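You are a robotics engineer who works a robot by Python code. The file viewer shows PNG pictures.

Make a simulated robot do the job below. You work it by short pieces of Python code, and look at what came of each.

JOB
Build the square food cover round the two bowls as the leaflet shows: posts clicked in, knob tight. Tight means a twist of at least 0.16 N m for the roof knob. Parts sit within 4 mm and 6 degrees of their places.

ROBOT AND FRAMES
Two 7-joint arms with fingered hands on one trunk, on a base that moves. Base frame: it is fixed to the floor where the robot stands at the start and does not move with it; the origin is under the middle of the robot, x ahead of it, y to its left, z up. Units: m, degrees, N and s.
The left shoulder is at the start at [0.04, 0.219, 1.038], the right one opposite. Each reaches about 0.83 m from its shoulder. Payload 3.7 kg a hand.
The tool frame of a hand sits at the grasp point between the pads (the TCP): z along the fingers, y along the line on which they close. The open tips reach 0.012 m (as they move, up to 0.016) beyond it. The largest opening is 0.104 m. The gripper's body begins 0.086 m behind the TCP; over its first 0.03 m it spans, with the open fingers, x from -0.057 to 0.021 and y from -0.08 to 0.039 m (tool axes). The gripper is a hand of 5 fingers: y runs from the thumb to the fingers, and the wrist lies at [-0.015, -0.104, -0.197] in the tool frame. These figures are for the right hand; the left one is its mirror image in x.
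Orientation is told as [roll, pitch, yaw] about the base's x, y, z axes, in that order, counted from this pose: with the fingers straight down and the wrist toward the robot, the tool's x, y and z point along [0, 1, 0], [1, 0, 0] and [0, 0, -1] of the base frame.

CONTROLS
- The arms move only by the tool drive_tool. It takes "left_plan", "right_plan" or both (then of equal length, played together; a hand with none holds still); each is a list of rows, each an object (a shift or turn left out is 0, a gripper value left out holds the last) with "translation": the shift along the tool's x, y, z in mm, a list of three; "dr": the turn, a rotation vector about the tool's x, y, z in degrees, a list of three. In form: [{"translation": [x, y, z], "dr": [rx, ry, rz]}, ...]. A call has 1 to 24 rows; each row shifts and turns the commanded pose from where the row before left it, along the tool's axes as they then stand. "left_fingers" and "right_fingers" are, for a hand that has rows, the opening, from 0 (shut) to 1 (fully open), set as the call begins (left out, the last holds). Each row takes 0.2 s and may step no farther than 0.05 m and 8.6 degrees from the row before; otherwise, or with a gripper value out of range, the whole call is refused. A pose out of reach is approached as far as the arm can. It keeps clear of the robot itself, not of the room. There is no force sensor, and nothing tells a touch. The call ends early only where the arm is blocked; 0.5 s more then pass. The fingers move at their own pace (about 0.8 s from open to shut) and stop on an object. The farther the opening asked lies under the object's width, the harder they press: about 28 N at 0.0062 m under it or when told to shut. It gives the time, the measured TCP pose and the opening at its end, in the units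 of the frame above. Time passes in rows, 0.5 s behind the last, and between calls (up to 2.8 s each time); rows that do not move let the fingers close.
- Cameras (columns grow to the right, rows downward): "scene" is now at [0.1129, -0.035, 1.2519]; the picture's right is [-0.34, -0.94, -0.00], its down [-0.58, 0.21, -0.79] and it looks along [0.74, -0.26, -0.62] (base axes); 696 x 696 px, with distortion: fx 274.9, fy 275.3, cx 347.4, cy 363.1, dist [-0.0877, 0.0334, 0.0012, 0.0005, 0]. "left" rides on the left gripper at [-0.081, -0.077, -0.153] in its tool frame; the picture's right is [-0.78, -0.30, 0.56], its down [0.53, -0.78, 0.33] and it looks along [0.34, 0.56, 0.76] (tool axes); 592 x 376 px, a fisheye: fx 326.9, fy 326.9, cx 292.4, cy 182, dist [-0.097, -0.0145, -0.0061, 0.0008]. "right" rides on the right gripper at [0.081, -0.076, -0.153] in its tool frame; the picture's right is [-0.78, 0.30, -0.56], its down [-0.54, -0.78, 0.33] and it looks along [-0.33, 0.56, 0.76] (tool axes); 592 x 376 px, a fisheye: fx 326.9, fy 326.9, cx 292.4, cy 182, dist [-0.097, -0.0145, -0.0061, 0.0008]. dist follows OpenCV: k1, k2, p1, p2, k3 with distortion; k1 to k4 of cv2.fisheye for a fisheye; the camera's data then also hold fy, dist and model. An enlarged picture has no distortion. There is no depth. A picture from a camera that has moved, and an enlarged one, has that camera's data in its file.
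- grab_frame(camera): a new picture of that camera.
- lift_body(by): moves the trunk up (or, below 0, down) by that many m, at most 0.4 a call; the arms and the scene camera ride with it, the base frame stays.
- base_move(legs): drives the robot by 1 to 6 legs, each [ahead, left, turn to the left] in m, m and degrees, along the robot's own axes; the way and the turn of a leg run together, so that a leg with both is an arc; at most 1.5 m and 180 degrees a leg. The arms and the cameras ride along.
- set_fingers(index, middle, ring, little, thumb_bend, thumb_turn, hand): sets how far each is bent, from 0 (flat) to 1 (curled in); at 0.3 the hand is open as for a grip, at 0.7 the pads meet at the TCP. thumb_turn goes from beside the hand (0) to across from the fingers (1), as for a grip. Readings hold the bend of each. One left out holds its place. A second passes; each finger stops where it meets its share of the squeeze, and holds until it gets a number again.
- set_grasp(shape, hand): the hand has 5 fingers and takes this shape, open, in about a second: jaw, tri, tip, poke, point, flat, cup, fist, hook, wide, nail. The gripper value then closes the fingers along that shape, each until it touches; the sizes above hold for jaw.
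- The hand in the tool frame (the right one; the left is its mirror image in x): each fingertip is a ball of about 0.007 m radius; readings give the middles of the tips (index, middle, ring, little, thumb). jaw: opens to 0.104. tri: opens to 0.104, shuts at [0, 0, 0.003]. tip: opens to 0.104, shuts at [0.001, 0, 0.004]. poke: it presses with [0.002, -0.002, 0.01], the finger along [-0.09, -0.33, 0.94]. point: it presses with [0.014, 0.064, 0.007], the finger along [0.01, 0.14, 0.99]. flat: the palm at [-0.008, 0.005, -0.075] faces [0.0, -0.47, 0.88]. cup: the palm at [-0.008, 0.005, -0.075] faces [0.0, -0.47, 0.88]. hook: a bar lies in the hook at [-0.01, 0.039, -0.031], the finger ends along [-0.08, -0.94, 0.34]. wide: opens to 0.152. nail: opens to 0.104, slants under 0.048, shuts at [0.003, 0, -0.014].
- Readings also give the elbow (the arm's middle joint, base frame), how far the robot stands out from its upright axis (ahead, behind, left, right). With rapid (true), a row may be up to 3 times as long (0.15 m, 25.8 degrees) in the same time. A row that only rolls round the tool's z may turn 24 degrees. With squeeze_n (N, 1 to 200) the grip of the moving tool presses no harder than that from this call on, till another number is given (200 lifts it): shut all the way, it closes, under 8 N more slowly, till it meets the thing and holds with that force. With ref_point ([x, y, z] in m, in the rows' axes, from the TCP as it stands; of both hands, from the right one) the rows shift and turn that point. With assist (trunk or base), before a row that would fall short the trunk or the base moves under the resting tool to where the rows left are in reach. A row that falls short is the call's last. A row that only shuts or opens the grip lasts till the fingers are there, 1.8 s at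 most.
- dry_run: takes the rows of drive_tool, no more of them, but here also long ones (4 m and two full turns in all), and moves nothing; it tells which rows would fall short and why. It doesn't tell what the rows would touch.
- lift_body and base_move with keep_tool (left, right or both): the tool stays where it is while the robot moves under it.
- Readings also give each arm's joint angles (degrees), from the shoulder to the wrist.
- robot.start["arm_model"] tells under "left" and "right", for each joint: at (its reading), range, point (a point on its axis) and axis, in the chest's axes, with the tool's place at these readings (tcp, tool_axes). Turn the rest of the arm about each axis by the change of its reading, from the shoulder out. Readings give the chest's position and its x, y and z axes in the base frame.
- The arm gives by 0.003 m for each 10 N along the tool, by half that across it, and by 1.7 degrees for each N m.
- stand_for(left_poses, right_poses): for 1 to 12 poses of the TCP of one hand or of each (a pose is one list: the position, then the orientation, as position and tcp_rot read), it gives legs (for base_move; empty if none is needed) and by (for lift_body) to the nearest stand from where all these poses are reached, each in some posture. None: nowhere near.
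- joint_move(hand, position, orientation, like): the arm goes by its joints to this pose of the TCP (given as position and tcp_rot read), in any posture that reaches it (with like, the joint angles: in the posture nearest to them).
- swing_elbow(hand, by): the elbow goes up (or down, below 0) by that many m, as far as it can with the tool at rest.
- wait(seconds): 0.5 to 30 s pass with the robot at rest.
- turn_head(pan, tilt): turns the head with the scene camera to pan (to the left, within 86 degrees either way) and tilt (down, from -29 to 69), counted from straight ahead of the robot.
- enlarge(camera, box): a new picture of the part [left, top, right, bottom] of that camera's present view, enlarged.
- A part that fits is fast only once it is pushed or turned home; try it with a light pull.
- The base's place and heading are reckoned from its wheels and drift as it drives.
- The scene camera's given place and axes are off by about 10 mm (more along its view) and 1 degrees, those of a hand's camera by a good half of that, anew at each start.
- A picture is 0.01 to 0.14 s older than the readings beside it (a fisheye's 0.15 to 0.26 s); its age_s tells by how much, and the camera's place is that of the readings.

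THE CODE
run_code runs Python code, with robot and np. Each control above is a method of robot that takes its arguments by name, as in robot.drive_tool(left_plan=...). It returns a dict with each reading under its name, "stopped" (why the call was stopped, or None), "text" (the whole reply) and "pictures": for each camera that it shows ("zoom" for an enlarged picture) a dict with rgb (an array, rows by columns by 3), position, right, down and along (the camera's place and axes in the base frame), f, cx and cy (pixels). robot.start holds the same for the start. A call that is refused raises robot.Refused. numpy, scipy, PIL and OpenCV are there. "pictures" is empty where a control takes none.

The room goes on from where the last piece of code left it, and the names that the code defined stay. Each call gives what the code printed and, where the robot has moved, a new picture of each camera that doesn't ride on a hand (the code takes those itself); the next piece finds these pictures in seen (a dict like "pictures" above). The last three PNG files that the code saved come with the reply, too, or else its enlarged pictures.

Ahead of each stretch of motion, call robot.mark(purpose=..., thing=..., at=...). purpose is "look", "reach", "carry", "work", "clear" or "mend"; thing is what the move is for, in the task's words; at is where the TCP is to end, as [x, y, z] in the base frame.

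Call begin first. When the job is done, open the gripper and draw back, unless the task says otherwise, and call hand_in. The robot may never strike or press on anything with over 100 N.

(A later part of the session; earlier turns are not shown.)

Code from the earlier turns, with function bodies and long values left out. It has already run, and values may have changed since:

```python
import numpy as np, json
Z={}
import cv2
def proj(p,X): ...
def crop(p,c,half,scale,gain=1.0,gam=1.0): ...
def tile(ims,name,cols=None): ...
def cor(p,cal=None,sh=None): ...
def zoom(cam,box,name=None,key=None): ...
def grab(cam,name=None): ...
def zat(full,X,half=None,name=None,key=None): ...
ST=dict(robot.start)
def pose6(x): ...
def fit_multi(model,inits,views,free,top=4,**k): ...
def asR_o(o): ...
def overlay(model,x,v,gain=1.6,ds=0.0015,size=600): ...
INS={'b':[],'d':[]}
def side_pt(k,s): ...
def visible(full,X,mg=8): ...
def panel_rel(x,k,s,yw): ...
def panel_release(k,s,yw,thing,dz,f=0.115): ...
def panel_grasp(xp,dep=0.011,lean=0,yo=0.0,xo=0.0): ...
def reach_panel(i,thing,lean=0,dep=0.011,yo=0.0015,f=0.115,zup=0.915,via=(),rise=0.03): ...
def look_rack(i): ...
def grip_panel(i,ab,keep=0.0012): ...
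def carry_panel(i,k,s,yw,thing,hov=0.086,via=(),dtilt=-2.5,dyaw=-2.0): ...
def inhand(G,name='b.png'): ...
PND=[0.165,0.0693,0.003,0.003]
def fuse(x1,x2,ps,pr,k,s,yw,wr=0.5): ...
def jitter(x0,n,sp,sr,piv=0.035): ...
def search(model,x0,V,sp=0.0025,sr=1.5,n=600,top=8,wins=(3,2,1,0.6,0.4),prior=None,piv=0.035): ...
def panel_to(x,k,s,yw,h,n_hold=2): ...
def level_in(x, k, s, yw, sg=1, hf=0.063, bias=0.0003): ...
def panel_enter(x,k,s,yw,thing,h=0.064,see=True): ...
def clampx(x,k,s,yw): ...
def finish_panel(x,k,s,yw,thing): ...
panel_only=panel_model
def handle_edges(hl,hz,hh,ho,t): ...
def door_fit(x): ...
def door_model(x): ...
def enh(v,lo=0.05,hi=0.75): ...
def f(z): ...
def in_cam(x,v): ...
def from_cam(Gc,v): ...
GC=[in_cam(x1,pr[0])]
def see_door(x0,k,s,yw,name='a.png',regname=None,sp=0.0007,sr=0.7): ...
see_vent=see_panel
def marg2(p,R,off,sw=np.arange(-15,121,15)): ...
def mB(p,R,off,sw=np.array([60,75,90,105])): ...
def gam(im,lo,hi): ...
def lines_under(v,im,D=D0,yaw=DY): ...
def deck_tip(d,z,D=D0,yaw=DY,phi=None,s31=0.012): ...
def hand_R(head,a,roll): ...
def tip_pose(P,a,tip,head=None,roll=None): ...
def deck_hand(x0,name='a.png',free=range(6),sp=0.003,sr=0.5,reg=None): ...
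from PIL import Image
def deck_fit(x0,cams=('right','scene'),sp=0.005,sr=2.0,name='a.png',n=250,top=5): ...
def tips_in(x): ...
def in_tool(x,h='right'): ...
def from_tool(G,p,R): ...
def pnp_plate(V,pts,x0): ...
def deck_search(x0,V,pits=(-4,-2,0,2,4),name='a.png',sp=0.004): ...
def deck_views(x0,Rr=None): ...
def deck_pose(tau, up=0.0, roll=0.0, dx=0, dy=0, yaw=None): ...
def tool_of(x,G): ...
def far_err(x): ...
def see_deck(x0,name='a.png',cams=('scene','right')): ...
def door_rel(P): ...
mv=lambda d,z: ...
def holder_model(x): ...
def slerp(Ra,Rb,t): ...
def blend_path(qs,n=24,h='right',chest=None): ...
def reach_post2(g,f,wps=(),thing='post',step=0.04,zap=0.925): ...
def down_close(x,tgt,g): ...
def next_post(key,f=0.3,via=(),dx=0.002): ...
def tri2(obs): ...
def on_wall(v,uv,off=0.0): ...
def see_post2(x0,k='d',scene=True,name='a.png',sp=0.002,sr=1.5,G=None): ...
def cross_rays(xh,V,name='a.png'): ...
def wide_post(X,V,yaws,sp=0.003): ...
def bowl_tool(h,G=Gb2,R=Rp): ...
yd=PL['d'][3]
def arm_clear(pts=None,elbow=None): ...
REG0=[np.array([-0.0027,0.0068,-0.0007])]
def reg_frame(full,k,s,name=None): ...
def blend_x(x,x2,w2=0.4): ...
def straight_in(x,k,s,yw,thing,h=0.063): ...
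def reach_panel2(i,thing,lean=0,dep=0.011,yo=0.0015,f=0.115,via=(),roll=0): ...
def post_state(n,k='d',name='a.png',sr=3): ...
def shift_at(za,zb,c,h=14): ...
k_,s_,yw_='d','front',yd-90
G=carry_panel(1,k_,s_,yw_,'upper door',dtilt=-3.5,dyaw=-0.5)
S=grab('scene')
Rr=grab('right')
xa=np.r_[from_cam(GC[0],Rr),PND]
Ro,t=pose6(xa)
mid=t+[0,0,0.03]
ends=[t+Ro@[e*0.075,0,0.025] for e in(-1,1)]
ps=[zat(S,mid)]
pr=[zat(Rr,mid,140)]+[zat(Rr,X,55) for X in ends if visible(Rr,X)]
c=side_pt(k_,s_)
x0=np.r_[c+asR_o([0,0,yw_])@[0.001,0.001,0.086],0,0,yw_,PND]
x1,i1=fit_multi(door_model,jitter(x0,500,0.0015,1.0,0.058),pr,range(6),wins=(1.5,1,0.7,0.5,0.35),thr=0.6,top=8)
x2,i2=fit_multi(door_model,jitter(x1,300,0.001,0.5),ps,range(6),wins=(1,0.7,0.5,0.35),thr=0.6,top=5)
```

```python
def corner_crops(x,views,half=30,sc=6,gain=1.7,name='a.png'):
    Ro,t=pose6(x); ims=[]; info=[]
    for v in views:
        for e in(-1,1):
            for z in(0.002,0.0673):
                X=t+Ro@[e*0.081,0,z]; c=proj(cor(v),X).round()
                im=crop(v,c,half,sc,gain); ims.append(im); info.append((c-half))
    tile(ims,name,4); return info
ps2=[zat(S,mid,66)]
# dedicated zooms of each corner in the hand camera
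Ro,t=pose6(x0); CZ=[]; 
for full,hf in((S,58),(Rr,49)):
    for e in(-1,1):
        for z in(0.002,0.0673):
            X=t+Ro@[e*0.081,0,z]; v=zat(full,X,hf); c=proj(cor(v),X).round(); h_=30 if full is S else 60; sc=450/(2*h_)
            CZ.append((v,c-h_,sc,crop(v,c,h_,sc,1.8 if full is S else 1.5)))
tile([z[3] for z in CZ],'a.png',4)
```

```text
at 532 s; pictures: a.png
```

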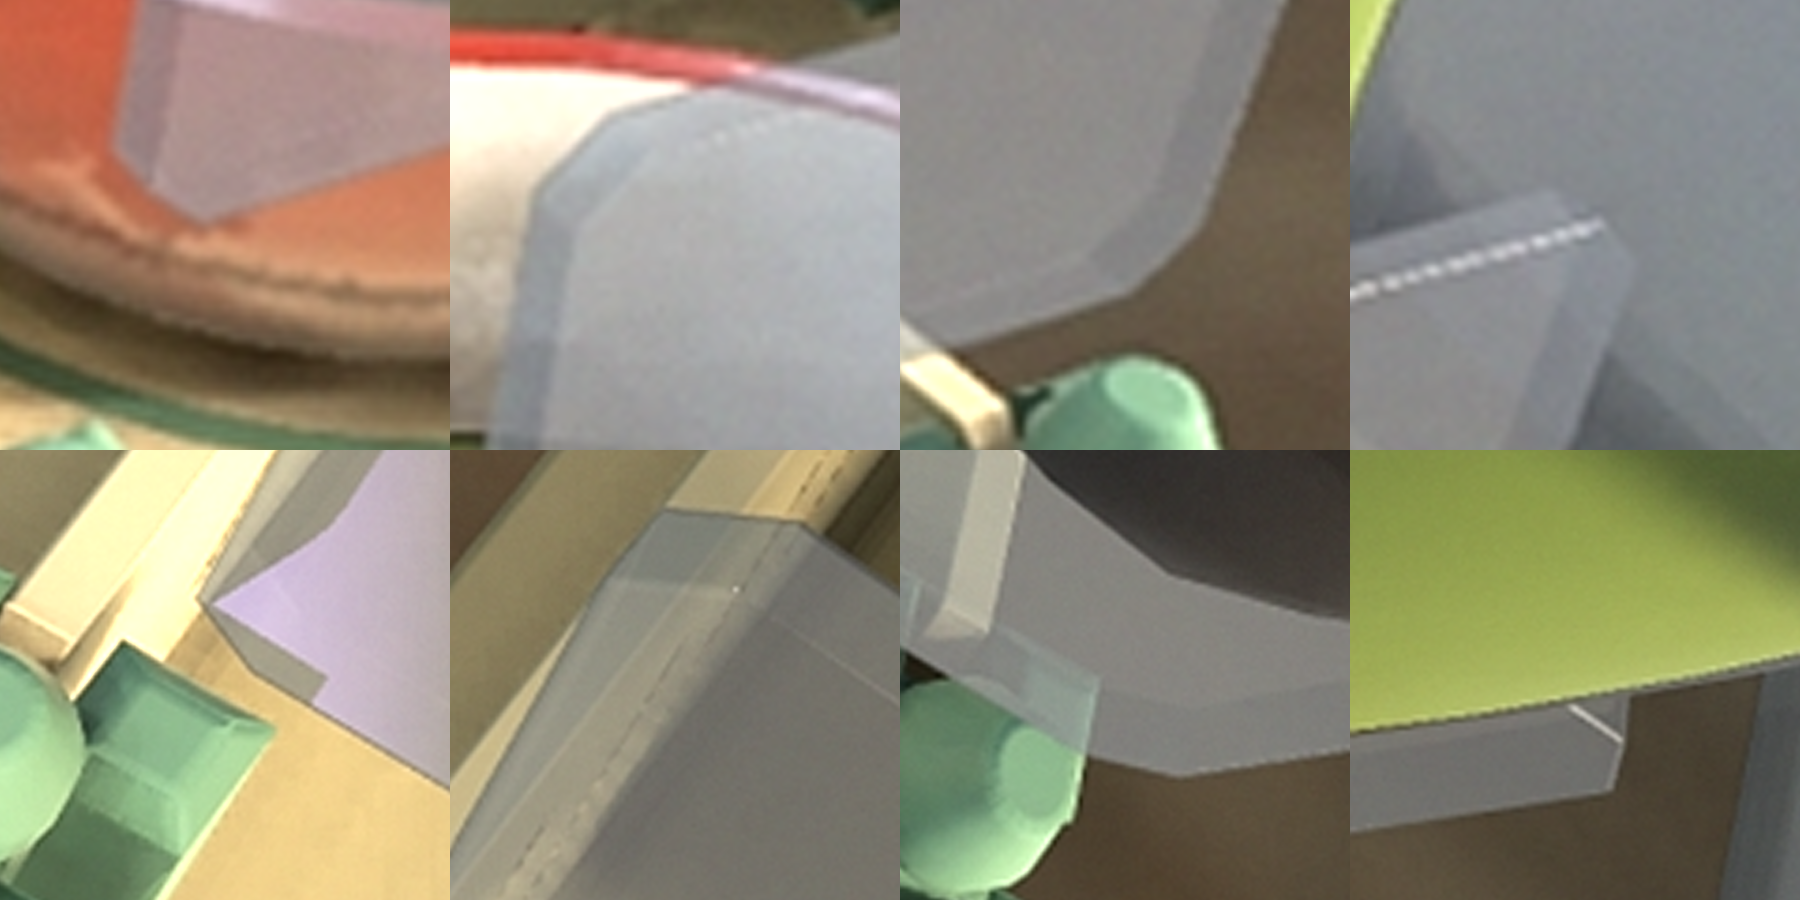

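```python
from scipy.optimize import least_squares
# (tile, px, py, e, side(+1 back), kind) kind: 0 bottom edge end,1 low end of side,2 high end of side,3 top edge end
PK=[(0,115,155,-1,1,1),(0,153,195,-1,-1,1),(0,205,225,-1,-1,0),(1,88,190,-1,1,2),(1,160,118,-1,1,3),(1,132,222,-1,-1,2),(1,202,155,-1,-1,3),
(2,230,292,1,-1,0),(2,298,235,1,-1,1),(2,188,257,1,1,0),(2,257,197,1,1,1),(3,205,188,1,1,3),(3,253,222,1,-1,3),(3,285,262,1,-1,2),
(4,201,150,-1,-1,1),(4,250,222,-1,-1,0),(5,218,58,-1,1,2),(5,353,72,-1,1,3),(5,156,128,-1,-1,2),(5,287,140,-1,-1,3),(6,283,327,1,-1,1),(6,185,305,1,-1,0),(7,263,340,1,-1,2),(7,273,292,1,-1,3)]
def dpt(x,e,sd,kind):
    a,H,t,c=x[6]/2,x[7],x[8]/2,x[9]; L=[(e*(a-c),sd*t,0),(e*a,sd*t,c),(e*a,sd*t,H-c),(e*(a-c),sd*t,H)][kind]; Ro,tt=pose6(x); return tt+Ro@np.array(L)
def pk_fit(P,free,x0):
    def res(z):
        x=x0.copy(); x[free]=z; return np.concatenate([proj(cor(CZ[q[0]][0]),dpt(x,*q[3:]))-(CZ[q[0]][1]+np.array(q[1:3])/CZ[q[0]][2]) for q in P])
    r=least_squares(res,x0[free],x_scale=np.array([1e-3]*3+[1]*3+[1e-3]*4)[free]); x=x0.copy(); x[free]=r.x; print('rms',np.sqrt(np.mean(r.fun**2)).round(2),x[6:]); panel_rel(x,k_,s_,yw_); return x
xs=pk_fit([q for q in PK if q[0]<4],[0,1,2,3,4,5,9],x0); xh=pk_fit([q for q in PK if q[0]>=4],[0,1,2,3,4,5,9],x0); xj=pk_fit(PK,[0,1,2,3,4,5,9],x0); xj2=pk_fit(PK,list(range(10)),x0)
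tile([overlay(door_model,xj,ps[0],1.5,size=600)]+[overlay(door_model,xj,v,1.4,size=600) for v in pr],'c.png',2)
```

```text
rms 0.36 [0.165  0.0693 0.003  0.0028]
ends (along, across, height) mm [ 0.9   4.96 85.22] [ 0.8  -0.46 86.48] tilt,pitch,yaw [-0.13 -0.44 -1.88]
rms 0.71 [0.165  0.0693 0.003  0.0029]
ends (along, across, height) mm [ 0.46  3.54 87.36] [ 0.36 -1.98 88.89] tilt,pitch,yaw [ 0.02 -0.53 -1.92]
rms 1.86 [0.165  0.0693 0.003  0.0028]
ends (along, across, height) mm [ 0.57  4.15 86.29] [ 0.46 -1.68 88.19] tilt,pitch,yaw [-0.04 -0.66 -2.02]
rms 1.63 [0.1667 0.0696 0.0031 0.0029]
ends (along, across, height) mm [ 1.07  4.4  85.64] [ 0.99 -0.79 86.75] tilt,pitch,yaw [-0.07 -0.39 -1.8 ]
at 532 s; pictures: c.png
```

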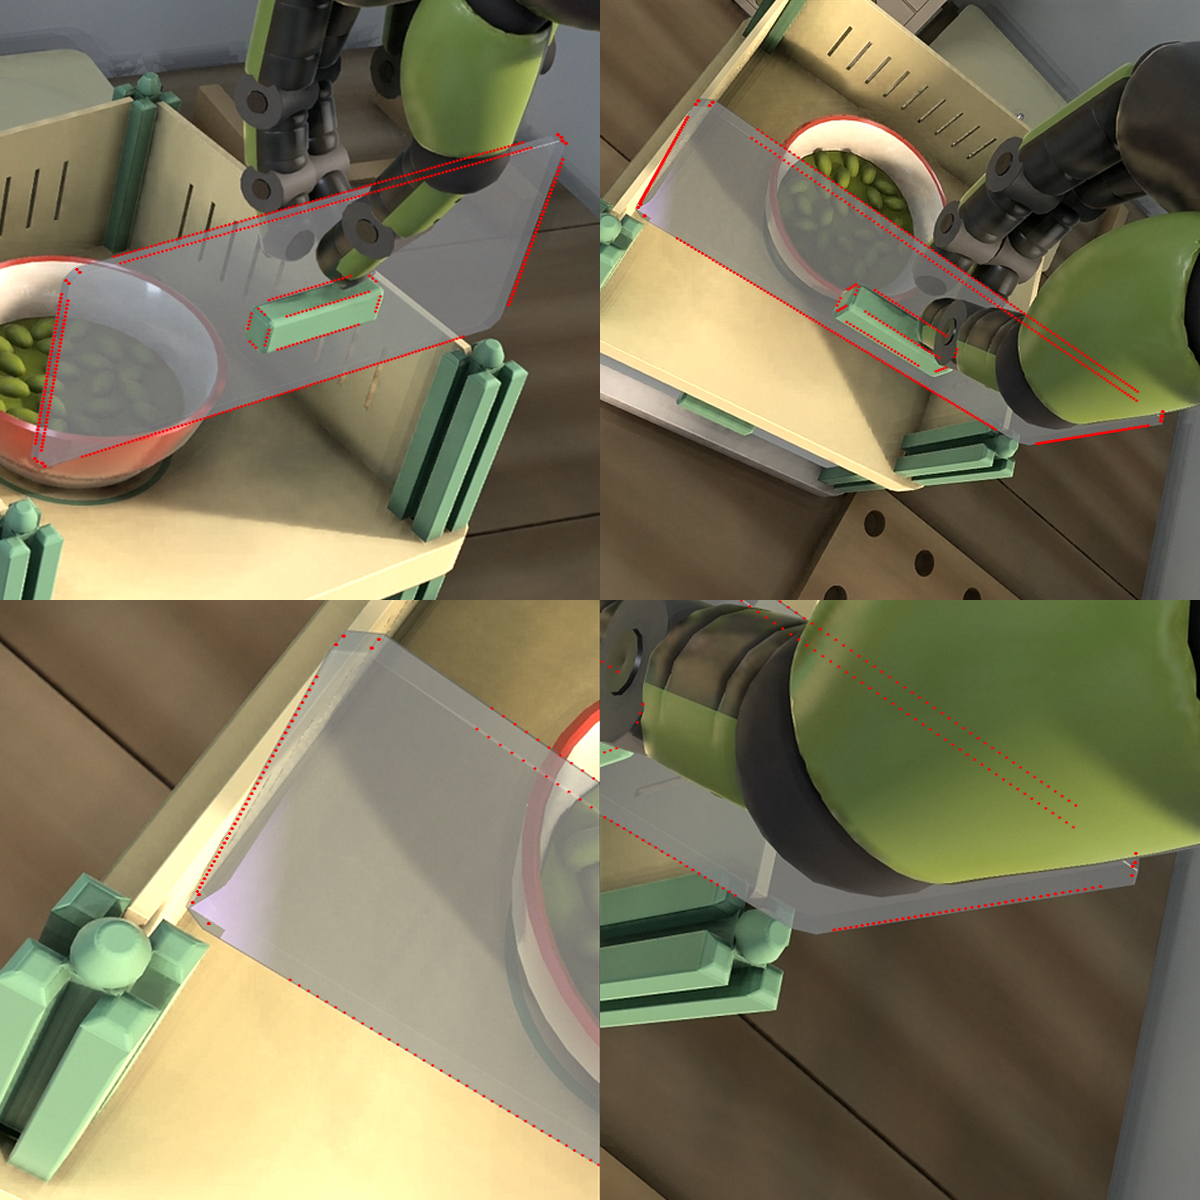

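```python
x1,i1=fit_multi(door_model,[np.r_[xh[:6],PND]],pr,range(6),wins=(0.7,0.5,0.35),thr=0.6,top=1); print(i1['med'],i1['score']); panel_rel(x1,k_,s_,yw_)
x2,i2=fit_multi(door_model,[np.r_[xs[:6],PND]],ps,range(6),wins=(0.7,0.5,0.35),thr=0.6,top=1); print(i2['med'],i2['score']); panel_rel(x2,k_,s_,yw_)
GC[0]=in_cam(x1,pr[0]); x=fuse(x1,x2,ps,pr,k_,s_,yw_)
panel_model=door_model; see_panel=see_door
x,dbg=panel_to(x,k_,s_,yw_,0.0755,n_hold=3)
```

```text
0.089 0.352
ends (along, across, height) mm [ 0.11  3.03 88.23] [ 0.03 -1.86 88.94] tilt,pitch,yaw [ 0.29 -0.24 -1.7 ]
0.107 0.526
ends (along, across, height) mm [-0.78  3.62 87.19] [-0.87 -1.59 88.09] tilt,pitch,yaw [-0.03 -0.31 -1.81]
fused miss [0.4, 0.4] ends (along, across, height) mm [ 0.84  4.27 86.26] [ 0.76 -0.78 87.06] tilt,pitch,yaw [ 0.13 -0.28 -1.75]
t=534.1 right pos [ 0.4789 -0.299   1.0399] rot [-0.1, -3.2, 8.4] gap 0.0001 | meas-cmd mm [ 0.8 -3.2 -1.8] deg [-0.17  0.16 -0.04] stopped None
reg scene seen-ref mm [-0.2  0.9  0.6] deg [ 0.06 -0.   -0.04] 0.177 0.352 [1051, 706, 731, 643]
reg right seen-ref mm [-0.1  2.6 -0.3] deg [ 0.15  0.04 -0.  ] 0.094 0.132 [354, 328, 228, 0]
right 0.078 0.354 in-hand change [ 0.1 -0.1 -0.3] [-0.11 -0.2  -0.11]
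ends (along, across, height) mm [-2.57 -2.   76.26] [-2.57 -2.35 77.2 ] tilt,pitch,yaw [-0.2  -0.32 -0.12]
scene 0.115 0.573 ends (along, across, height) mm [-2.25 -1.35 75.64] [-2.25 -1.96 76.92] tilt,pitch,yaw [-0.37 -0.44 -0.21]
fused miss [0.1, 0.1] ends (along, across, height) mm [-2.53 -1.82 76.06] [-2.53 -2.3  77.17] tilt,pitch,yaw [-0.28 -0.38 -0.17]
at 534 s; pictures: scene, a.png
```

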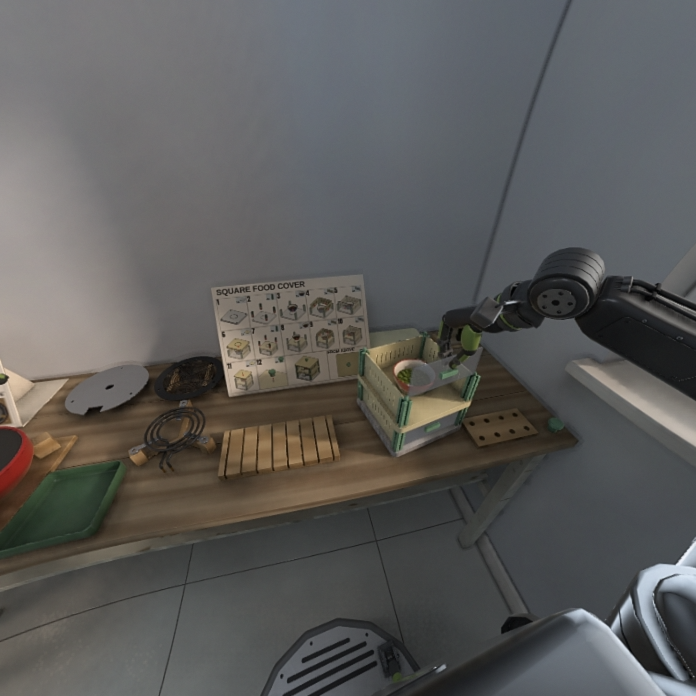

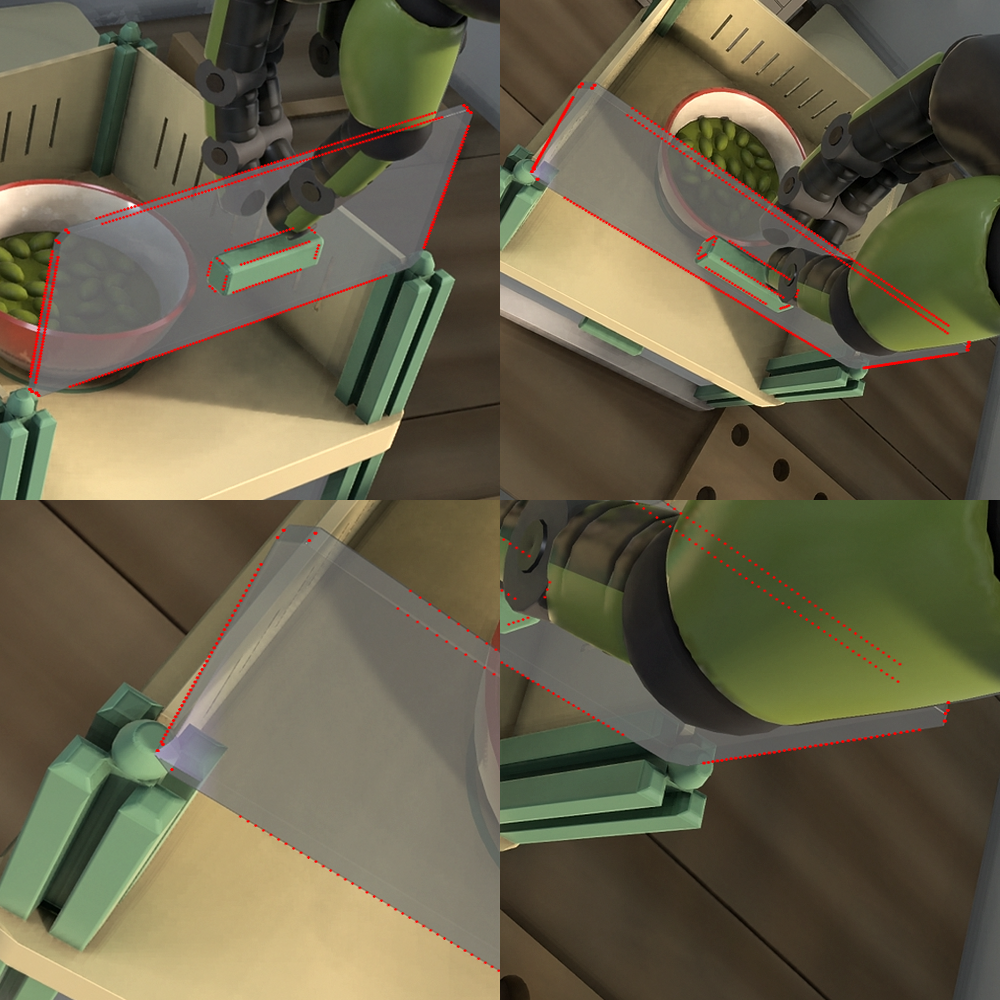

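```python
x,dbg=panel_to(x,k_,s_,yw_,0.074,n_hold=3)
```

```text
t=535.2 right pos [ 0.4818 -0.3003  1.0388] rot [0.4, -3.5, 8.5] gap 0.0001 | meas-cmd mm [ 1.7 -1.8 -0.2] deg [-0.04  0.18 -0.08] stopped None
reg scene seen-ref mm [-0.1  0.9  0.6] deg [ 0.06  0.   -0.04] 0.168 0.351 [1047, 700, 725, 640]
reg right seen-ref mm [-0.1  2.7 -1.3] deg [ 0.13 -0.05 -0.07] 0.086 0.136 [341, 335, 219, 0]
right 0.067 0.334 in-hand change [-0.  -0.   0.1] [ 0.   -0.04 -0.  ]
ends (along, across, height) mm [-0.07  0.31 74.97] [-0.07  0.15 74.62] tilt,pitch,yaw [-0.02  0.12 -0.06]
scene 0.119 0.561 ends (along, across, height) mm [-0.17  0.27 74.82] [-0.17 -0.12 74.7 ] tilt,pitch,yaw [-0.17  0.04 -0.14]
fused miss [0.0, 0.0] ends (along, across, height) mm [ 0.03  0.43 74.7 ] [ 0.03  0.16 74.47] tilt,pitch,yaw [-0.1   0.08 -0.1 ]
at 535 s; pictures: scene, a.png
```

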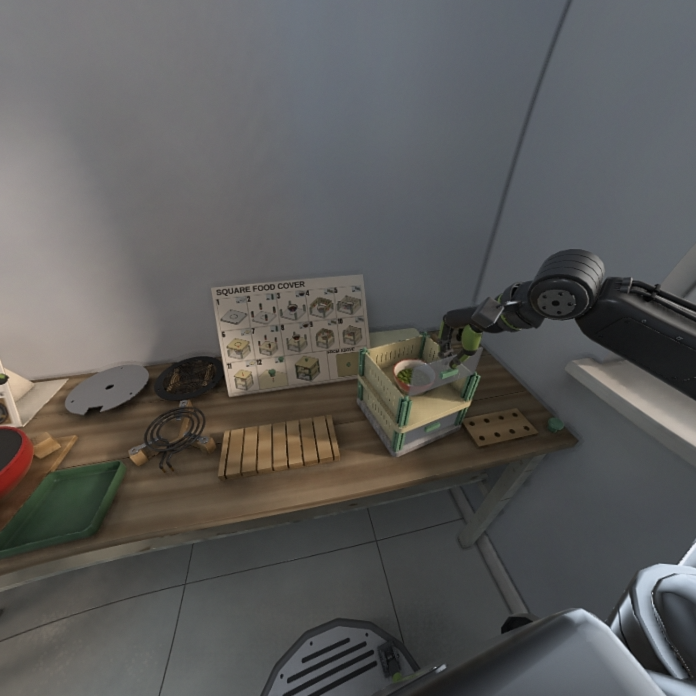

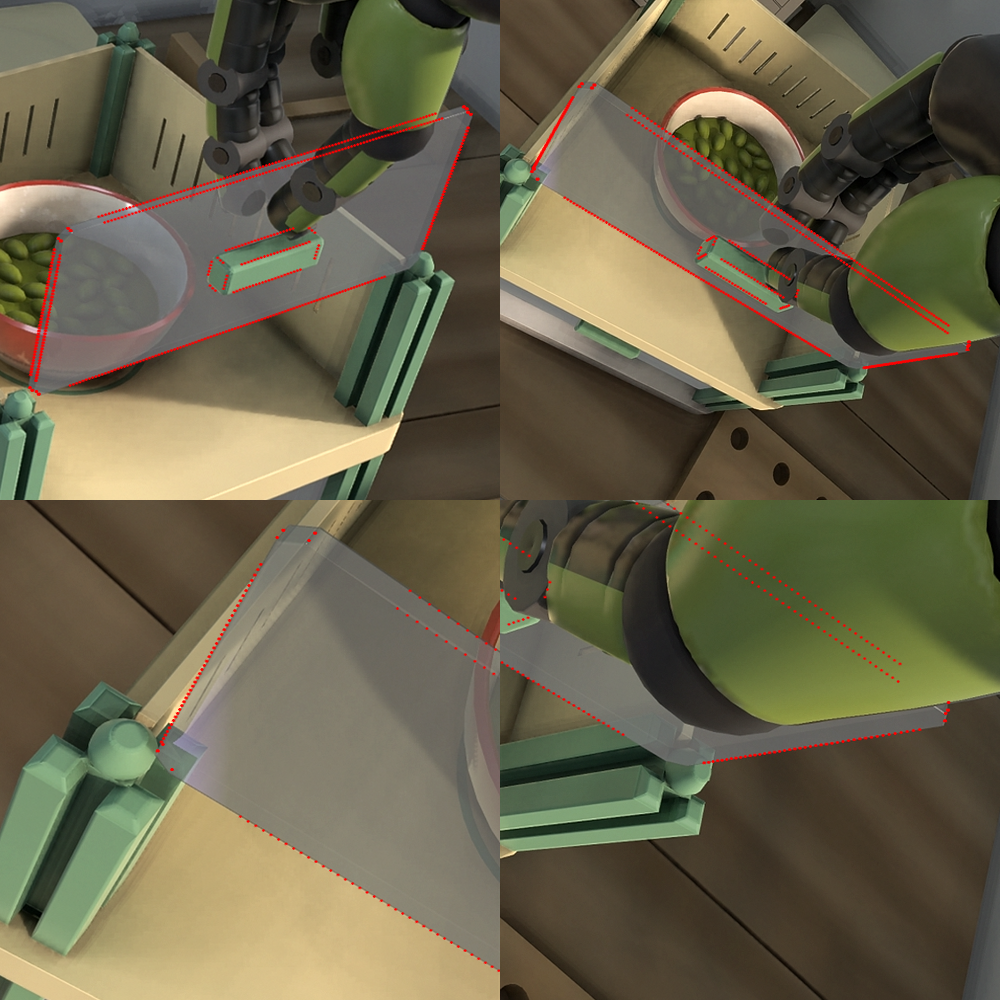

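```python
x,dbg=panel_to(x,k_,s_,yw_,0.0665,n_hold=2); print(ST['right_fingertips'][0],ST['right_fingertips'][1],ST['right_fingertips'][4])
```

```text
t=536.5 right pos [ 0.4785 -0.3015  1.0299] rot [0.2, -3.8, 8.8] gap 0.0001 | meas-cmd mm [-1.2 -3.  -1. ] deg [-0.12 -0.04  0.11] stopped None
reg scene seen-ref mm [-0.1  0.9  0.5] deg [-0.03 -0.   -0.05] 0.166 0.351 [1038, 699, 725, 632]
reg right seen-ref mm [ 1.6  1.8 -0.3] deg [-0.01 -0.17 -0.11] 0.102 0.142 [320, 336, 231, 0]
right 0.079 0.33 in-hand change [ 0.1 -0.4 -0.2] [ 0.25 -0.23  0.12]
ends (along, across, height) mm [ 0.07 -0.6  65.96] [ 0.06  1.09 66.51] tilt,pitch,yaw [ 0.55 -0.19  0.59]
scene 0.118 0.51 ends (along, across, height) mm [-0.08 -0.56 66.01] [-0.09  0.98 66.81] tilt,pitch,yaw [ 0.59 -0.28  0.53]
fused miss [0.0, 0.0] ends (along, across, height) mm [ 0.08 -0.53 65.9 ] [ 0.07  1.09 66.57] tilt,pitch,yaw [ 0.57 -0.24  0.56]
[0.0091, 0.006, 0.0038] [-0.0089, 0.0062, 0.004] [0.0002, -0.007, 0.0024]
at 537 s; pictures: scene, a.png
```

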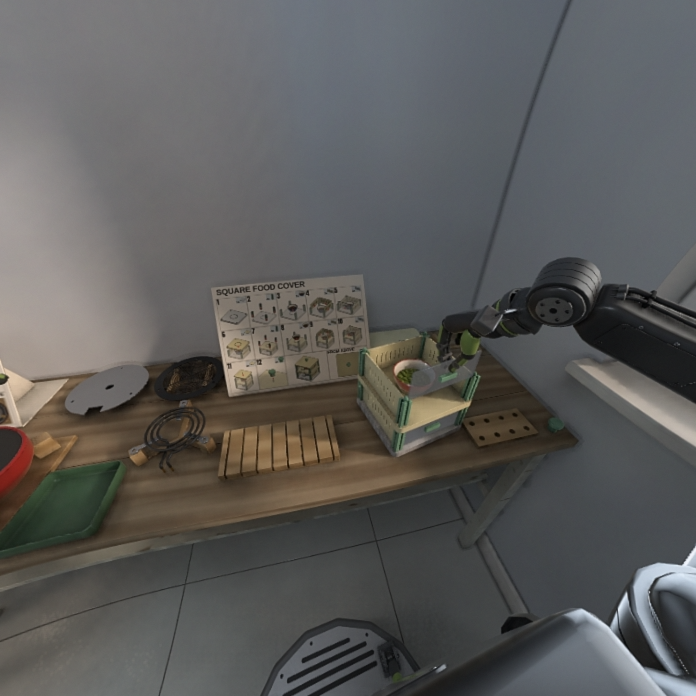

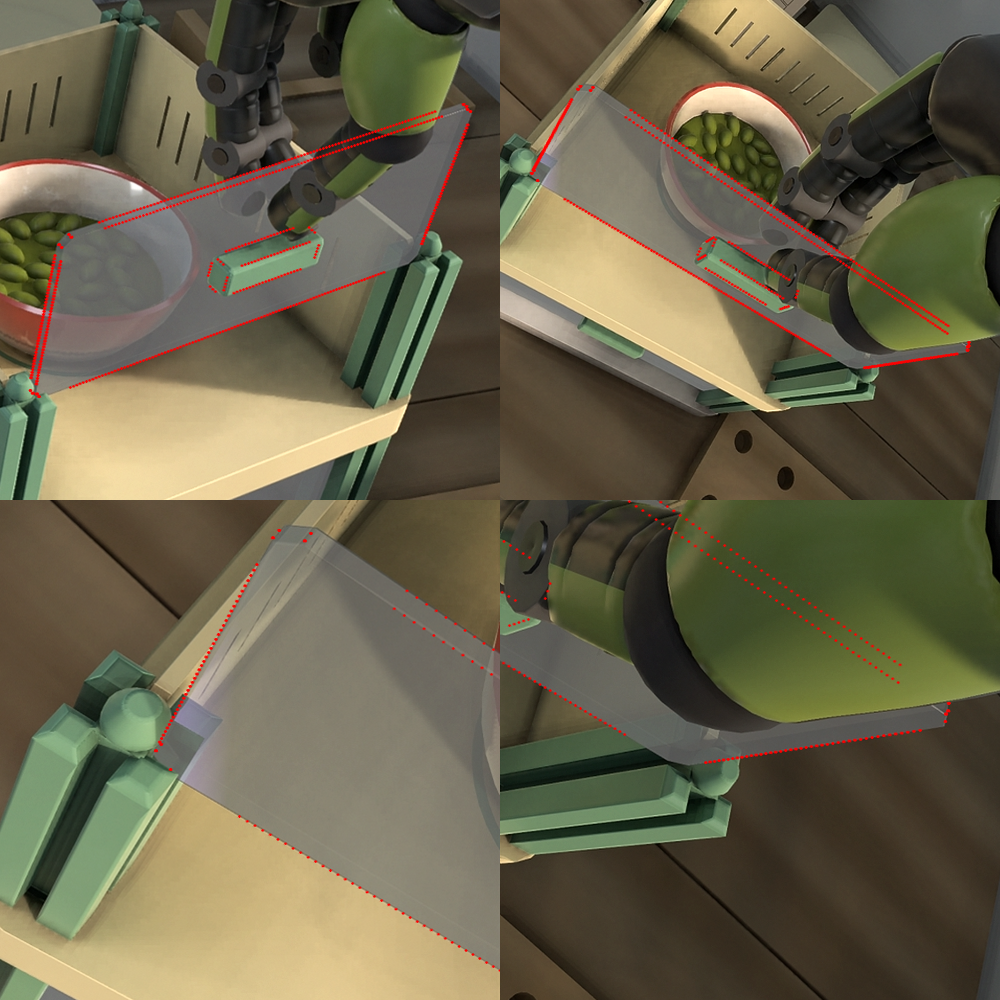

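```python
x,dbg=panel_to(x,k_,s_,yw_,0.057,n_hold=2); print(ST['right_fingertips'][0],ST['right_fingertips'][1],ST['right_fingertips'][4])
```

```text
t=537.8 right pos [ 0.4805 -0.3007  1.0203] rot [0.5, -3.4, 8.4] gap 0.0001 | meas-cmd mm [ 0.4 -2.1 -1.4] deg [-0.06 -0.2   0.29] stopped None
reg scene seen-ref mm [-0.   1.   0.5] deg [-0.08  0.01 -0.11] 0.175 0.35 [1037, 689, 721, 625]
reg right seen-ref mm [-0.   3.3  0.1] deg [-0.3  -0.12 -0.1 ] 0.134 0.133 [279, 320, 231, 0]
right 0.08 0.316 in-hand change [-0.   0.1  0.1] [0.09 0.18 0.32]
ends (along, across, height) mm [-0.21 -0.44 57.8 ] [-0.22  0.93 56.53] tilt,pitch,yaw [0.12 0.44 0.48]
scene 0.137 0.523 ends (along, across, height) mm [ 0.36  0.58 56.36] [ 0.36  1.45 56.52] tilt,pitch,yaw [ 0.32 -0.06  0.3 ]
fused miss [0.1, 0.1] ends (along, across, height) mm [ 0.   -0.02 57.11] [-0.    1.1  56.56] tilt,pitch,yaw [0.22 0.19 0.39]
[0.0091, 0.006, 0.0038] [-0.0089, 0.0062, 0.004] [0.0002, -0.007, 0.0024]
at 538 s; pictures: scene, a.png
```

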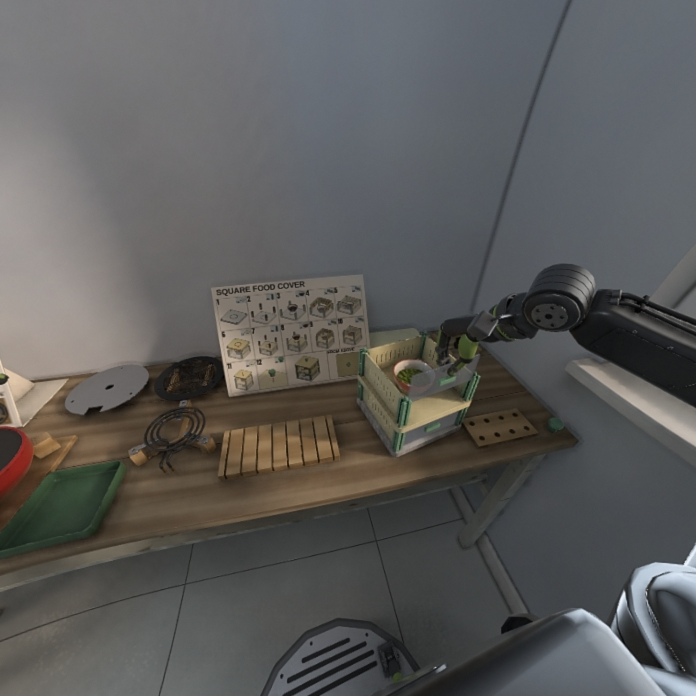

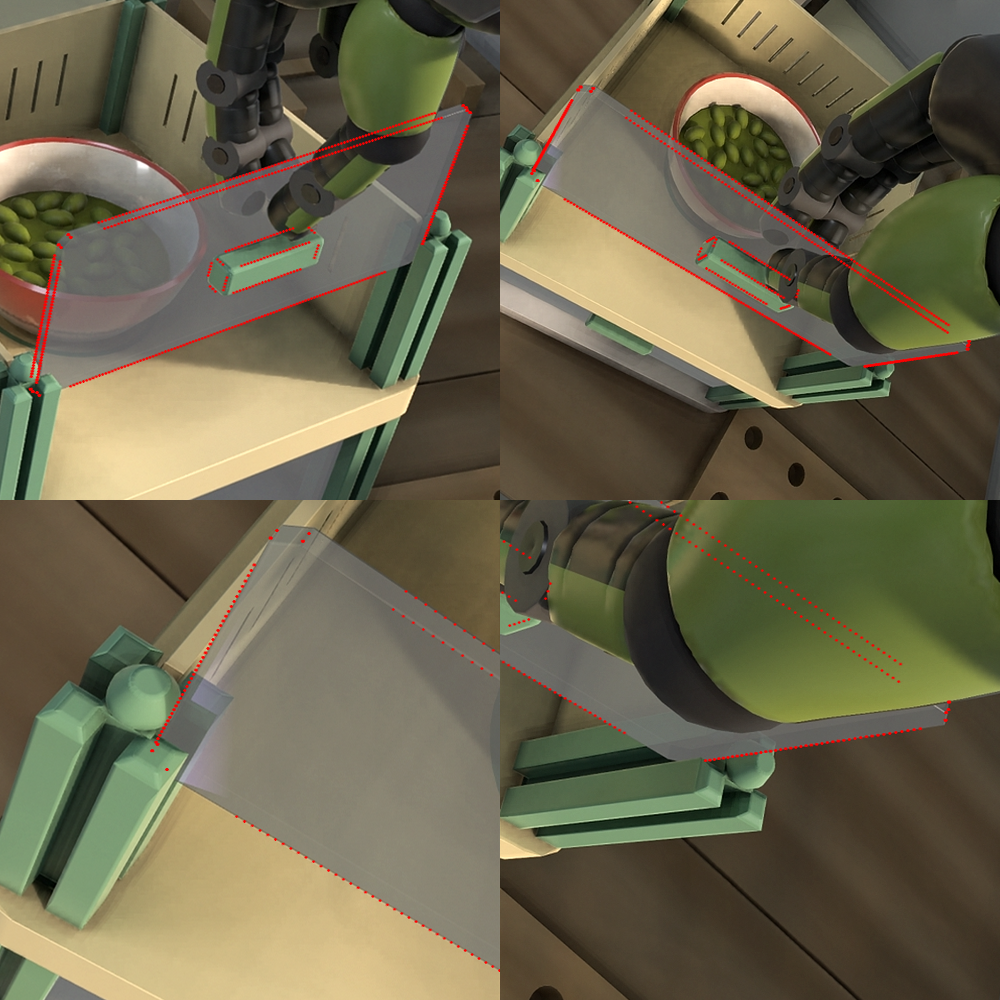

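```python
y=finish_panel(x,k_,s_,yw_,'upper door'); print(INS); 
for n in ('NL','NR'): post_state(n,name=None)
```

```text
t=539.9 right pos [ 0.4799 -0.3016  0.962 ] rot [0.5, -3.3, 7.9] gap 0.0001 | meas-cmd mm [ 0.2 -3.2 -2.4] deg [ 0.08 -0.24  0.07] stopped None
give [-0.2 -1.  -1. ]
reg scene seen-ref mm [-0.2  0.8  0.4] deg [ 0.09 -0.18  0.18] 0.207 0.309 [985, 641, 691, 566]
0.317 0.456 ends (along, across, height) mm [ 0.03 -0.19 -1.29] [ 0.03  0.16 -0.99] tilt,pitch,yaw [ 0.36 -0.1   0.12]
t=541.4 right pos [ 0.4798 -0.3014  0.9619] rot [0.4, -3.3, 7.9] gap 0.0104 | meas-cmd mm [ 0.1 -3.  -2.5] deg [-0.02 -0.25  0.06] stopped None
[0.0098, 0.0132, 0.0036] [-0.0077, 0.0128, 0.004] [-0.0002, -0.0146, 0.0027]
reg scene seen-ref mm [-0.   0.7  0.5] deg [-0.03 -0.06  0.03] 0.187 0.333 [1017, 631, 722, 570]
0.139 0.443 ends (along, across, height) mm [-0.05 -0.26 -1.14] [-0.06  0.44 -0.63] tilt,pitch,yaw [-0.01 -0.18  0.24]
{'b': ['left', 'right', 'back', 'front'], 'd': ['right', 'back', 'left', 'front']}
NL [ 0.23  0.33 -0.25] [-0.03 -0.08  5.12] 0.12 0.744
NR [ 0.27  0.22 -0.01] [-0.05 -0.    6.72] 0.056 0.497
at 541 s; pictures: scene, b.png, a.png
```

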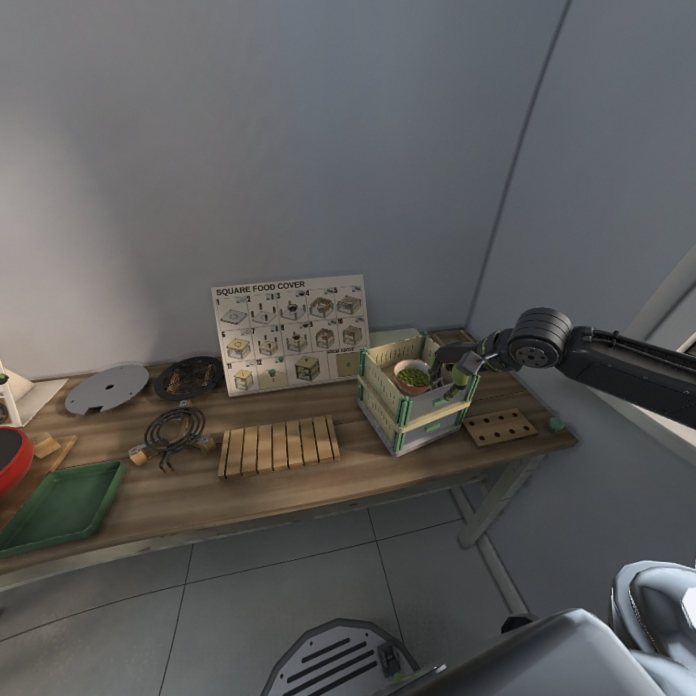

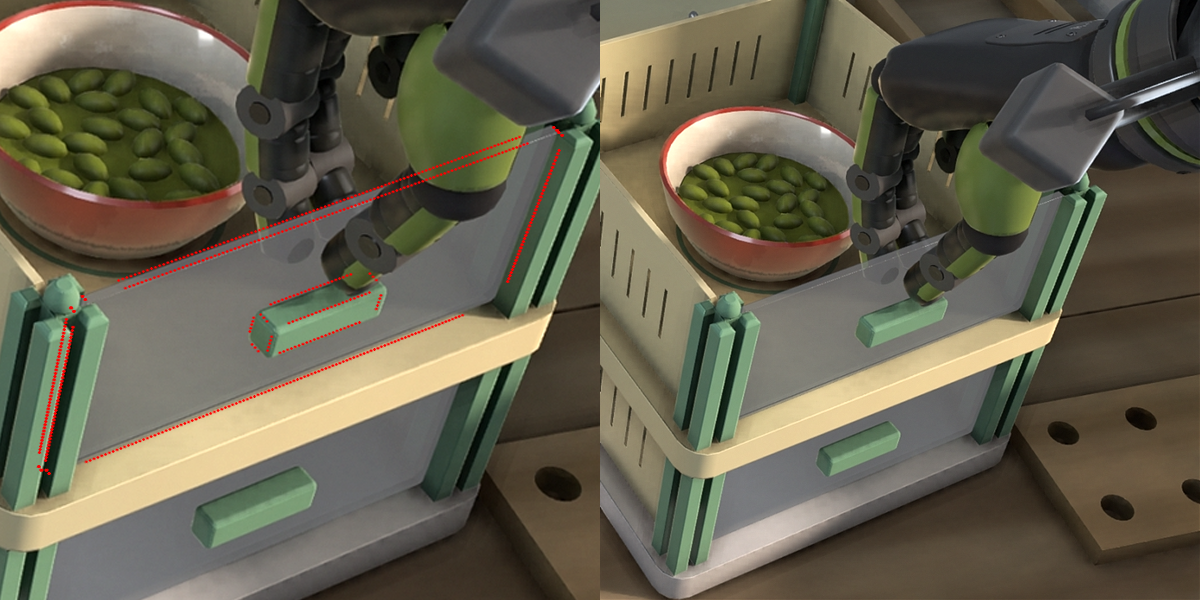

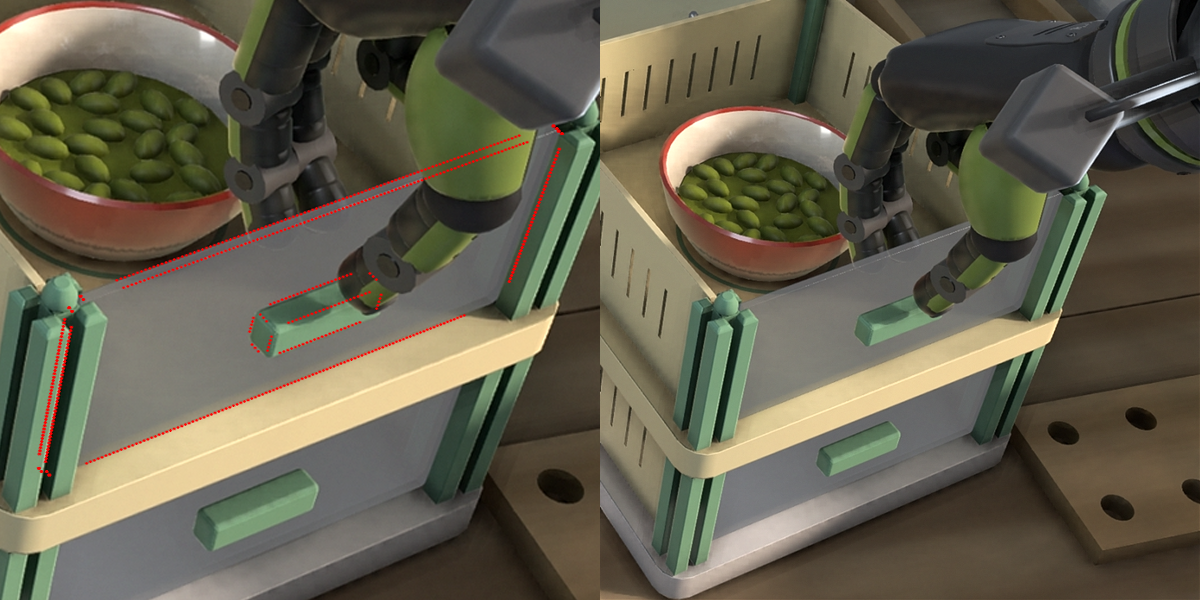

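```python
panel_model=panel_only; see_panel=see_vent
print(list(Z.keys()))
za=zoom('scene',[222,318,372,398]); print(za['rgb'].shape)
Image.fromarray(cv2.resize(np.clip(za['rgb']*1.3,0,255).astype(np.uint8),None,fx=2,fy=2,interpolation=cv2.INTER_CUBIC)).save('a.png')
tile([np.clip(Z['roof_hi']['rgb']*1.7,0,255).astype(np.uint8),np.clip(Z['knob_hi']['rgb']*1.7,0,255).astype(np.uint8)],'b.png')
S=grab('scene'); zr=zat(S,[0.814,-0.3845,0.84],66); Image.fromarray(cv2.resize(np.clip(zr['rgb']*1.9,0,255).astype(np.uint8),None,fx=1.6,fy=1.6,interpolation=cv2.INTER_CUBIC)).save('c.png')
```

```text
['s_posts', 's_base', 's_roof', 'r_posts', 'r_base', 'r_roof', 'l_base', 'l_panels', 'r_panels', 'r_NL', 's_panels', 's_sill', 'r_sill', 's_deck', 's_hand', 'r2_p0', 's2_p0', 'r2_tip0', 'r2_tip4', 's2_tip0', 's2_tip4', 'roof_hi', 'knob_hi', 'posts_hi', 'red_hi', 'rack_hi', 'knob_h1', 'knob_h2', 'knob_h3', 'red_h']
(696, 696, 3)
at 541 s; pictures: a.png, b.png, c.png
```

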